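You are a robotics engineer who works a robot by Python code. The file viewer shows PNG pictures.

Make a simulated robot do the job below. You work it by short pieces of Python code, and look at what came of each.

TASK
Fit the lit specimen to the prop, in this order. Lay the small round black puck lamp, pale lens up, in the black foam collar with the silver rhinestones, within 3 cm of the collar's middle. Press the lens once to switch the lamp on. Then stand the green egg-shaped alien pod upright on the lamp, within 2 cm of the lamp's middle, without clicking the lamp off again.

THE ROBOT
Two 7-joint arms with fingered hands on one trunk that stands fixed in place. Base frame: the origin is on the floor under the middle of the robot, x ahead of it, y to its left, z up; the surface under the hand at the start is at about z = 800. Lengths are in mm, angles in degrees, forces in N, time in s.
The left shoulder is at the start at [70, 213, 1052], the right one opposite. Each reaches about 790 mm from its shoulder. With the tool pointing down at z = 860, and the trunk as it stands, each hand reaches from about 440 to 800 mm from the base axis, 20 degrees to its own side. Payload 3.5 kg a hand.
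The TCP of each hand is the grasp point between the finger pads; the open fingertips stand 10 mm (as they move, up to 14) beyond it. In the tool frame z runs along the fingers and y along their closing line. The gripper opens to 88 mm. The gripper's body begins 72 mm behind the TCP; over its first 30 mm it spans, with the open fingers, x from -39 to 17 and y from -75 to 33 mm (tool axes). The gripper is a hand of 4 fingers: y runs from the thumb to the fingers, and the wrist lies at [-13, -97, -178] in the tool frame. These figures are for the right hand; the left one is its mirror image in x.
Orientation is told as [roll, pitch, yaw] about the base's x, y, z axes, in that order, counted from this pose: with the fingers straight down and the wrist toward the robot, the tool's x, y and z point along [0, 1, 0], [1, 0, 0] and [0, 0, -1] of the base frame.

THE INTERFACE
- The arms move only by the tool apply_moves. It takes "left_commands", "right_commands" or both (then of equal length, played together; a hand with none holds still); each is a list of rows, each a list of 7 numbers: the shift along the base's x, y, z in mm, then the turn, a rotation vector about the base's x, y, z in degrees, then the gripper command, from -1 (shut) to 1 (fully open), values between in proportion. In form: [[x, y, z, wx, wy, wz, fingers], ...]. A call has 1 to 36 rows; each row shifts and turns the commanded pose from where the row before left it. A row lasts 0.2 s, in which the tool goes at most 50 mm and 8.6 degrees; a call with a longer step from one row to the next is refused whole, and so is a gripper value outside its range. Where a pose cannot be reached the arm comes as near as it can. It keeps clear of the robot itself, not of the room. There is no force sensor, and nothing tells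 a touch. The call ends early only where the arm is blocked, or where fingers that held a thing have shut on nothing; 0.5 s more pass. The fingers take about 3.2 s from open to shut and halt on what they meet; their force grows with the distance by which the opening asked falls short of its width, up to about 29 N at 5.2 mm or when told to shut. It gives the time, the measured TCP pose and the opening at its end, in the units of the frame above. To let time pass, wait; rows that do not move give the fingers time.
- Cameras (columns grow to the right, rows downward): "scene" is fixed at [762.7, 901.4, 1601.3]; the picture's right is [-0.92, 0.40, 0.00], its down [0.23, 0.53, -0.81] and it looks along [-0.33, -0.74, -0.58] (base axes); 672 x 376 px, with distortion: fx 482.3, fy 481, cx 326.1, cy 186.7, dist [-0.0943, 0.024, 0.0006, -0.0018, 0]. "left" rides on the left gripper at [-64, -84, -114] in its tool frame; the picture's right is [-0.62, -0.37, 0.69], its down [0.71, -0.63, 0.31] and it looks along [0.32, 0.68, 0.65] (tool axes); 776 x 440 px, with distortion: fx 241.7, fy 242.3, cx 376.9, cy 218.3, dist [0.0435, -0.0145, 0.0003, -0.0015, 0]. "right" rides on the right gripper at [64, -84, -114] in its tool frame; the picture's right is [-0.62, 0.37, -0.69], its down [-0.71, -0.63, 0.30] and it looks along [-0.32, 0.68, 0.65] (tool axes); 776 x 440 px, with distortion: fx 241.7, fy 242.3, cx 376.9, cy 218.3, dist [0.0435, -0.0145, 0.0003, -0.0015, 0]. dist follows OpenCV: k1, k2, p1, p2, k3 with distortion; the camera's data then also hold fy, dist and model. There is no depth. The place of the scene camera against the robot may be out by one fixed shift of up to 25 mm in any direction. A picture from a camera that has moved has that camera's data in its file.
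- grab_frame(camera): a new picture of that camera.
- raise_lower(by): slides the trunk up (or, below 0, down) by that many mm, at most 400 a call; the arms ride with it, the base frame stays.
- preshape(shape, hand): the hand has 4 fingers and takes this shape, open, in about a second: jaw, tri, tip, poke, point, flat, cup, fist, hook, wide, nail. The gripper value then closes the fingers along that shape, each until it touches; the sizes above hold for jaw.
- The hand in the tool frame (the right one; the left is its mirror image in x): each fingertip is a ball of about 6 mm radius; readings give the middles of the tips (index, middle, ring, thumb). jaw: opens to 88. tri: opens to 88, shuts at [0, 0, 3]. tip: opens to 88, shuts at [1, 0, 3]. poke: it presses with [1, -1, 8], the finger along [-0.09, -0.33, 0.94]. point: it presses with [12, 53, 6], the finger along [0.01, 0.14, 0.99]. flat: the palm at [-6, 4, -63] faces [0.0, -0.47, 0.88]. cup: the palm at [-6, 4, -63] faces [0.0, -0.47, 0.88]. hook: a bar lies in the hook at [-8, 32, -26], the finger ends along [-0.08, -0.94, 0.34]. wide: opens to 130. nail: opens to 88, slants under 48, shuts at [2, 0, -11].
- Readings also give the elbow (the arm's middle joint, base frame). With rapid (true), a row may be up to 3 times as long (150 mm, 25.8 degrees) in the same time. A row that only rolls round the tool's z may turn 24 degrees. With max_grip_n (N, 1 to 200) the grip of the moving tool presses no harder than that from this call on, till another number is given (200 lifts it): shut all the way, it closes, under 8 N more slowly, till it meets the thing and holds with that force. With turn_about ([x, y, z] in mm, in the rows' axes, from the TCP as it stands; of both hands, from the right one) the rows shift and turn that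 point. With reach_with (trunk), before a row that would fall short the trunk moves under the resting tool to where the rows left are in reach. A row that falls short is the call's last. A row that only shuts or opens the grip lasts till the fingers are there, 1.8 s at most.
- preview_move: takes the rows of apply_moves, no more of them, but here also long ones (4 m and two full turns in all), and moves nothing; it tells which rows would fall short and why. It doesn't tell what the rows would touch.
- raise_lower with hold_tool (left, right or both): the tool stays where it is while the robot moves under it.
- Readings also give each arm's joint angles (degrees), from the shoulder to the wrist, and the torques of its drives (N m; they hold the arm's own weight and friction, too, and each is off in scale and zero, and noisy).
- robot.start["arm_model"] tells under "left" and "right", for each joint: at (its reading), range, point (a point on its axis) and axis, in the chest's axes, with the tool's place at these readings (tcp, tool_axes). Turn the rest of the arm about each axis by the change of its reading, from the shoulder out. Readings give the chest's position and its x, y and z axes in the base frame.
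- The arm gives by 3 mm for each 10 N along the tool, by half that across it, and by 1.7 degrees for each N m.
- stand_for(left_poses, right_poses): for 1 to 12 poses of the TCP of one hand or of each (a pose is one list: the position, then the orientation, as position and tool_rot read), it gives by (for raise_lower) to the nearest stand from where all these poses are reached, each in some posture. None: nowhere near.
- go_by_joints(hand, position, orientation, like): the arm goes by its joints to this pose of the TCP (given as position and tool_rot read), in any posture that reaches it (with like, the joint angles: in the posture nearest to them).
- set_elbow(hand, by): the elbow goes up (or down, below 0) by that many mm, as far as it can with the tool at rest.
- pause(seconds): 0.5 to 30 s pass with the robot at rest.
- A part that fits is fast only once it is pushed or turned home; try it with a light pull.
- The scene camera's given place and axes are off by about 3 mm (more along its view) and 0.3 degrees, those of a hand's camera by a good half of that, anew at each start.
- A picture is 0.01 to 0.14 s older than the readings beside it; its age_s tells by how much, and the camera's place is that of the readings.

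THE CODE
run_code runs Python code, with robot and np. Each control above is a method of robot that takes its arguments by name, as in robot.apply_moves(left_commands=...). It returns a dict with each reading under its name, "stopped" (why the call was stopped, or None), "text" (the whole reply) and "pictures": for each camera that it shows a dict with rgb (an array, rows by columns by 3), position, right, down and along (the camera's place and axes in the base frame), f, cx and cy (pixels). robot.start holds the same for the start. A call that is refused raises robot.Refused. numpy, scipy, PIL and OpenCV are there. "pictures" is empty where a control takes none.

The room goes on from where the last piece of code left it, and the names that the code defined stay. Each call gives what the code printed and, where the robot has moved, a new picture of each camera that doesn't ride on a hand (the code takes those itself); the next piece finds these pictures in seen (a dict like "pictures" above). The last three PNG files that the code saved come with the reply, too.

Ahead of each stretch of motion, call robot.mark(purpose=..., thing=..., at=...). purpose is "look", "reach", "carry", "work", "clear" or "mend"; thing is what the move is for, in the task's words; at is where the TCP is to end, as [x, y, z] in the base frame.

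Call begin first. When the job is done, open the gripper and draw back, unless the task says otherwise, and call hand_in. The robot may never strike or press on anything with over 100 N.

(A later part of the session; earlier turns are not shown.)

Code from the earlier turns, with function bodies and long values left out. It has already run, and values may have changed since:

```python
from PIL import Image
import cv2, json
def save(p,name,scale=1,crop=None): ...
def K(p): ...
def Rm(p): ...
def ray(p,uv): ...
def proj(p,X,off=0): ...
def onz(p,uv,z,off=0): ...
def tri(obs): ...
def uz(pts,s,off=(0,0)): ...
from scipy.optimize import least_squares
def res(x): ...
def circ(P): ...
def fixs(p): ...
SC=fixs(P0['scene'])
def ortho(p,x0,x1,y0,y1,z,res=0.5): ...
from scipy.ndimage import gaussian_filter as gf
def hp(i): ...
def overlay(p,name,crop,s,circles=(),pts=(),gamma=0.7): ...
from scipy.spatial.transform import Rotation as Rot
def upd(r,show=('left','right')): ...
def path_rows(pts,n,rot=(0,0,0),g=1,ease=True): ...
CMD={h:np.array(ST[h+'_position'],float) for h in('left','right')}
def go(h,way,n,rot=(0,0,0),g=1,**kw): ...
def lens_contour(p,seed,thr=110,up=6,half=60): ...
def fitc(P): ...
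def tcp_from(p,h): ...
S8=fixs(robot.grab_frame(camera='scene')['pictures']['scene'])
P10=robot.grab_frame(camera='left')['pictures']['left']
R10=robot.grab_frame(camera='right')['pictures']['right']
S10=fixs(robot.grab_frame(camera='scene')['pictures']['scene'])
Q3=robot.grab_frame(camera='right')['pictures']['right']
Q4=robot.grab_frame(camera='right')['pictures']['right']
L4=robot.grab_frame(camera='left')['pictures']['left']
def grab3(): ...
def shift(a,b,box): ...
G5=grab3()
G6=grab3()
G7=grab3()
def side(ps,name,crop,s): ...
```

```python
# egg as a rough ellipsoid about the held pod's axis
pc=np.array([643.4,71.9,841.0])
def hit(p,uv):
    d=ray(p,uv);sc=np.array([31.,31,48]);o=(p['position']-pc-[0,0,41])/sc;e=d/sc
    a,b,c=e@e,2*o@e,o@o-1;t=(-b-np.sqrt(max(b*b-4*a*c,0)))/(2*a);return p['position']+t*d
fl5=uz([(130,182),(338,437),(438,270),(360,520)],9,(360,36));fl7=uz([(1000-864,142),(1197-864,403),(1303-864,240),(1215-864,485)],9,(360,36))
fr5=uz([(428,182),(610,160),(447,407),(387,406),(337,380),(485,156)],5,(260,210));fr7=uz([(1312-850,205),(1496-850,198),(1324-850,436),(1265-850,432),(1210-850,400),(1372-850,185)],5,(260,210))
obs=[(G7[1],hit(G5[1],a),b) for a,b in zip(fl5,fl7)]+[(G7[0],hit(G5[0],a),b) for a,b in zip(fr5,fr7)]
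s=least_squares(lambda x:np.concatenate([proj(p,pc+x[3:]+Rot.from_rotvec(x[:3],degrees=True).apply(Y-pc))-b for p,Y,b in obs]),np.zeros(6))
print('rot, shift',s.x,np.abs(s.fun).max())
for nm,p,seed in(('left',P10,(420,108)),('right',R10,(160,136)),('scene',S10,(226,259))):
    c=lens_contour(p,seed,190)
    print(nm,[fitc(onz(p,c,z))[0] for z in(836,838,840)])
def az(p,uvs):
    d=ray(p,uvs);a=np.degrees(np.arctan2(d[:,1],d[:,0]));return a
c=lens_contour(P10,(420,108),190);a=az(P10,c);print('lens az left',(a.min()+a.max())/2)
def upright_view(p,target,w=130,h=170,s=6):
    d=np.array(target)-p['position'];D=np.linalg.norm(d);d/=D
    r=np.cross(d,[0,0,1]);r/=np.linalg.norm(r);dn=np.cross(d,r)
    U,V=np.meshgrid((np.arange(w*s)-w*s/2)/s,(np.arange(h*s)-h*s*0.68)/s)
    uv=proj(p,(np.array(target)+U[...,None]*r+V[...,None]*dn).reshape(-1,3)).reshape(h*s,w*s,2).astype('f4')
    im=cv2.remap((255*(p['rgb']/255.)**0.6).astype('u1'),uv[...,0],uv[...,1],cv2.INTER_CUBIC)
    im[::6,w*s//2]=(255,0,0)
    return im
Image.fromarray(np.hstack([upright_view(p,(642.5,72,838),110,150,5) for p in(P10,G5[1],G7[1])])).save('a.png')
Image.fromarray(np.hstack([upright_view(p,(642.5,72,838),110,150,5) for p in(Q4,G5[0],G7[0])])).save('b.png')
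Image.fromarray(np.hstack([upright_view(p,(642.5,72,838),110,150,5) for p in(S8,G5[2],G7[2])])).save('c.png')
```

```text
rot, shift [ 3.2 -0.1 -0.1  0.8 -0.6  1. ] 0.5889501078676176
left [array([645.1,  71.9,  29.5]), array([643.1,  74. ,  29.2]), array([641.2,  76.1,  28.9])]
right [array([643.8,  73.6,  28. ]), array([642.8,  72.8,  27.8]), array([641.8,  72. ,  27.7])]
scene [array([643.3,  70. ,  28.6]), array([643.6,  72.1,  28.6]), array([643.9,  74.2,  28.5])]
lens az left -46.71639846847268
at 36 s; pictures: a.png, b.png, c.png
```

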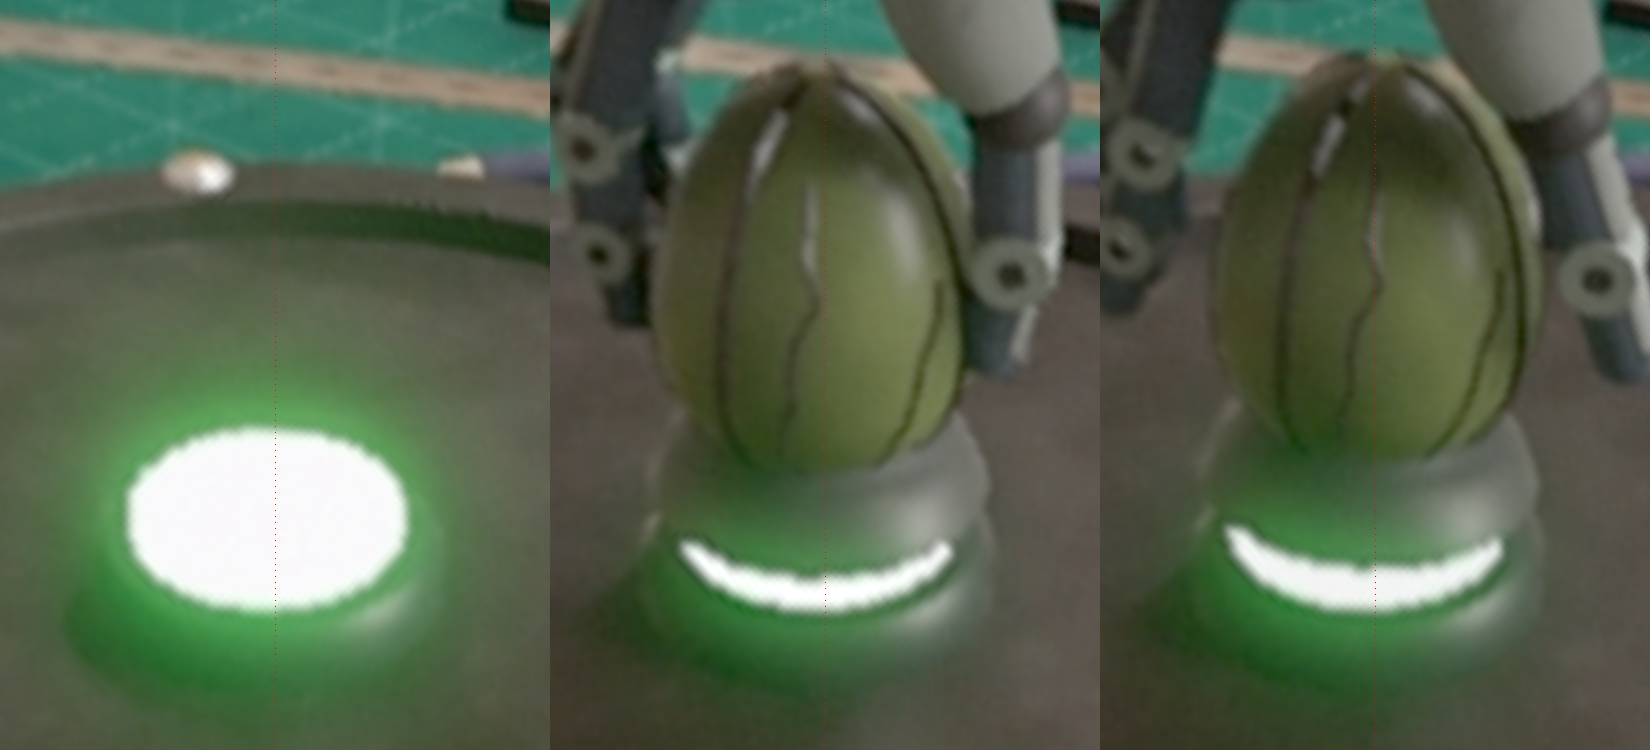

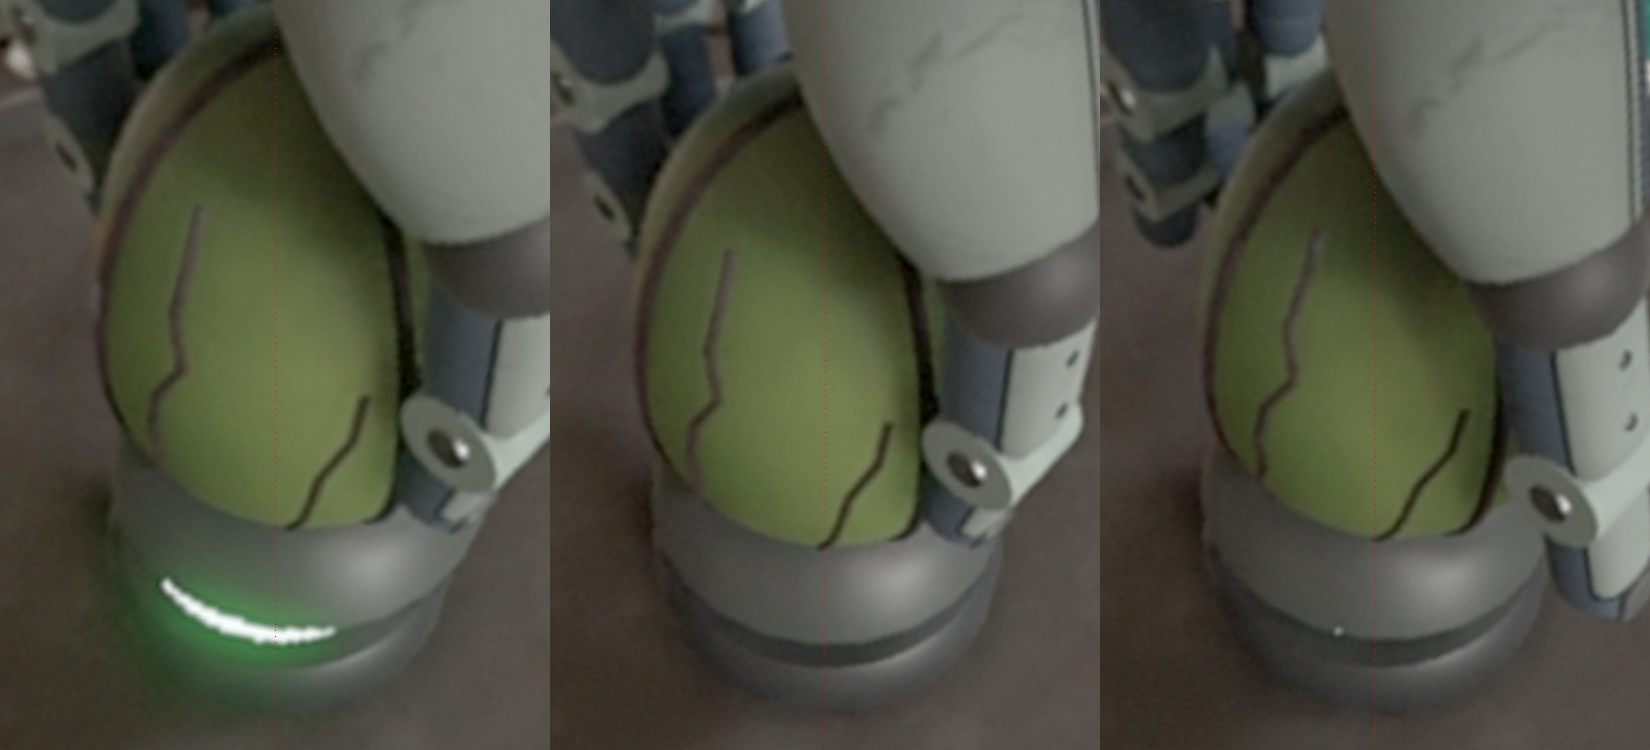

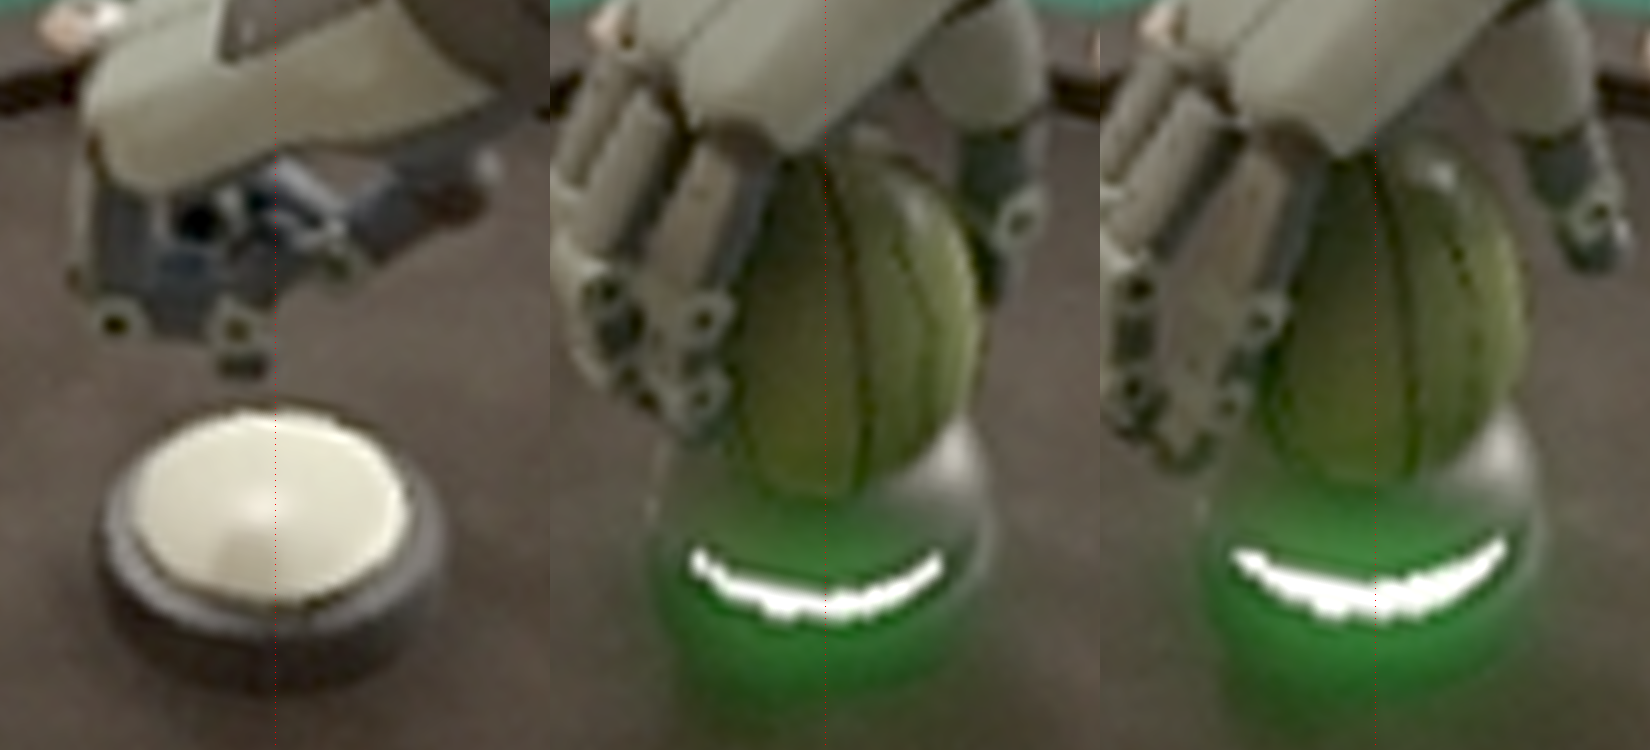

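```python
way=[[643,76,955],[643,76,1005],[560,-70,1010]]
rows=path_rows([CMD['right'],*way],11,(0,0,0),1)
print(np.cumsum(np.array(rows)[:,:3],0)+CMD['right'])
print(robot.preview_move(right_commands=rows)['text'])
robot.mark(purpose='clear',thing='green alien pod',at=way[-1])
go('right',way,11,(0,0,0),1)
G8=grab3()
print('left view',shift(G7[1],G8[1],(372,55,418,108)))
Image.fromarray(np.hstack([upright_view(p,(642.5,72,838),110,160,5) for p in G8])).save('a.png')
save(G8[2],'b.png',2)
d=np.abs(G8[2]['rgb'].astype(float)/G8[2]['rgb'].mean()-SC['rgb'].astype(float)/SC['rgb'].mean()).mean(2)
Image.fromarray(np.clip(d*400,0,255).astype('u1')).resize((1344,752)).save('c.png')
```

```text
[[ 643.9   76.5  895.3]
 [ 643.6   76.4  912.9]
 [ 643.3   76.2  937.9]
 [ 643.    76.   968.6]
 [ 634.7   61.5  993.8]
 [ 617.6   31.3 1001.5]
 [ 600.8    1.7 1005.5]
 [ 585.6  -24.9 1007.7]
 [ 573.3  -46.6 1009. ]
 [ 564.6  -62.  1009.7]
 [ 560.   -70.  1010. ]]
every row is in reach
right fingertips at the last pose, as now bent (base frame): [[600.0, -45.0, 1008.0], [607.0, -57.0, 1007.0], [613.0, -70.0, 1011.0], [513.0, -91.0, 1010.0]]
t 38.6 stopped None
right [560.1, -70.5, 1009.3] [0.0, 0.0, 24.9] 87.1 [[4.8, 47.3, 2.9], [-9.7, 48.2, 4.3], [-23.4, 50.2, 0.3], [0.4, -49.8, 0.9]] 
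   q [151.9, 9.3, 29.4, 96.2, 16.9, -22.6, -21.1] tau [15.06, 0.7, 3.23, -6.52, -0.53, 0.36, -0.01]
Traceback (most recent call last):
  File "code26", line 9, in <module>
    print('left view',shift(G7[1],G8[1],(372,55,418,108)))
                      ~~~~~^^^^^^^^^^^^^^^^^^^^^^^^^^^^^^
  File "code22", line 13, in shift
    cc,W=cv2.findTransformECC(A[y0:y1,x0:x1].copy(),B,W,cv2.MOTION_TRANSLATION,(3,100,1e-6),None,1)
         ~~~~~~~~~~~~~~~~~~~~^^^^^^^^^^^^^^^^^^^^^^^^^^^^^^^^^^^^^^^^^^^^^^^^^^^^^^^^^^^^^^^^^^^^^^
cv2.error: OpenCV(4.12.0) /io/opencv/modules/video/src/ecc.cpp:589: error: (-7:Iterations do not converge) The algorithm stopped before its convergence. The correlation is going to be minimized. Images may be uncorrelated or non-overlapped in function 'findTransformECC'
at 39 s; pictures: scene
```

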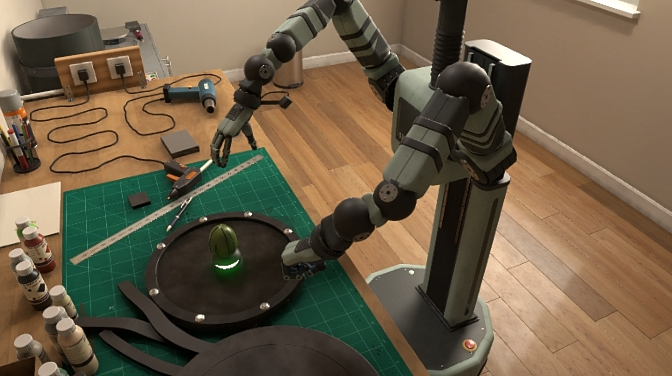

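```python
import time
time.sleep(2.5)
G9=grab3()
print('left view',shift(G8[1],G9[1],(372,55,418,108)))
Image.fromarray(np.hstack([upright_view(p,(643,72,838),110,160,5) for p in G9])).save('a.png')
save(G9[2],'b.png',2)
d=np.abs(G9[2]['rgb'].astype(float)/G9[2]['rgb'].mean()-SC['rgb'].astype(float)/SC['rgb'].mean()).mean(2)
Image.fromarray(np.clip(d*400,0,255).astype('u1')).resize((1344,752)).save('c.png')
```

```text
left view (0.01, 0.00) cc 1.00
at 39 s; pictures: a.png, b.png, c.png
```

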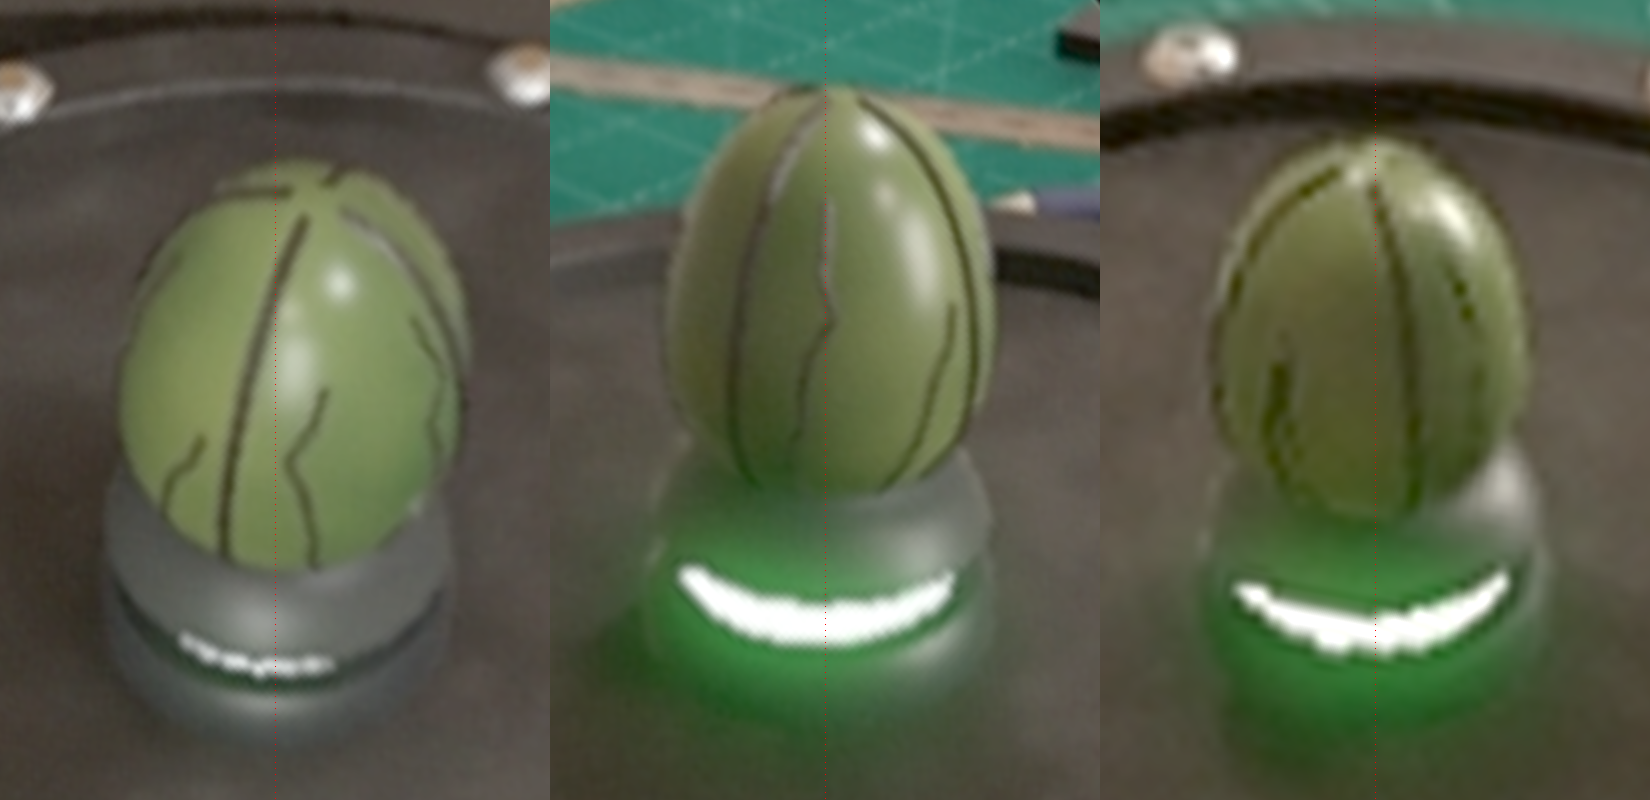

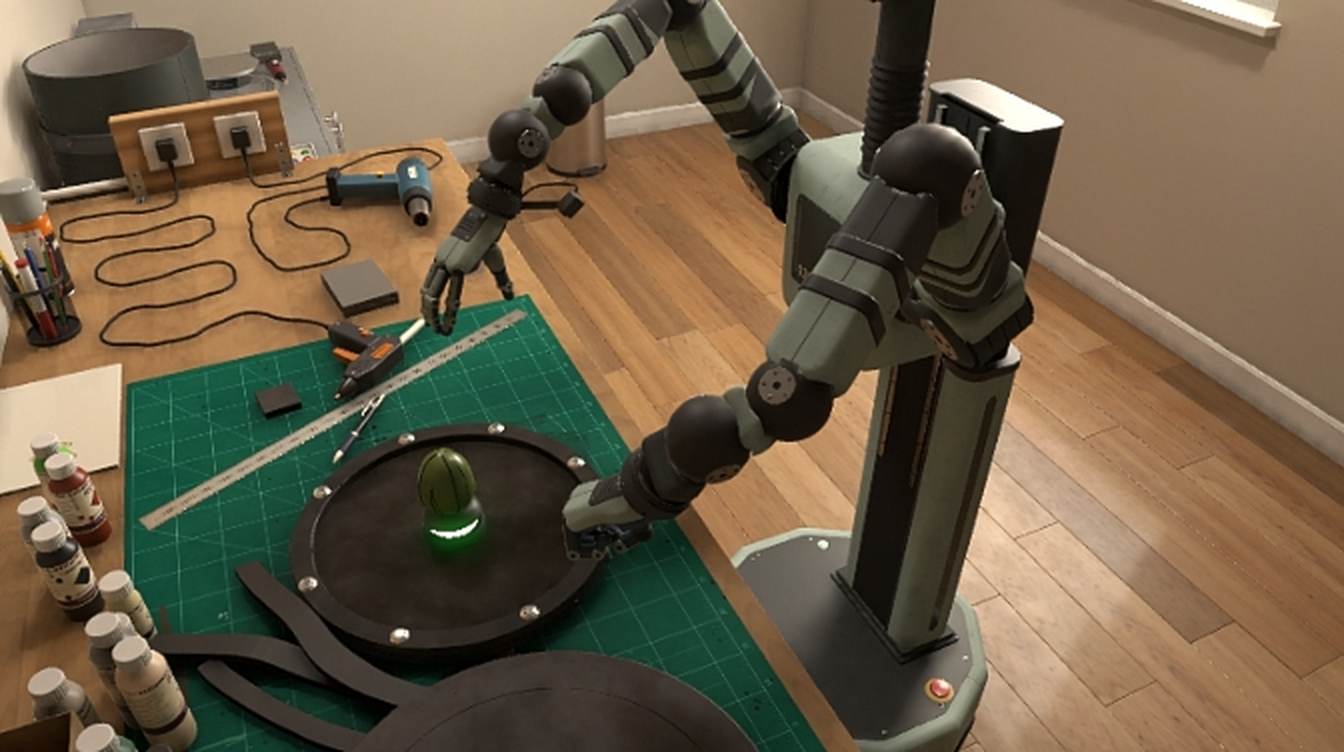

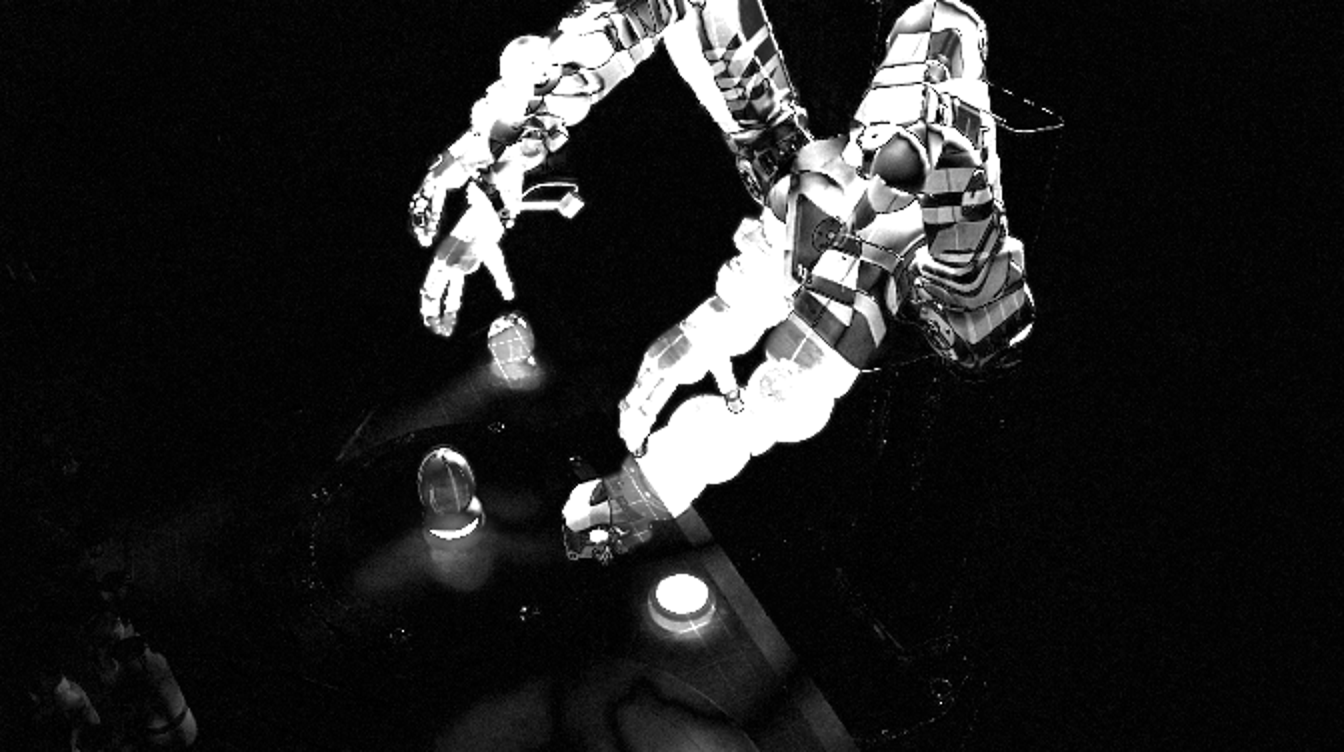

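Request:
hand_in()

```text
Handed in.
```

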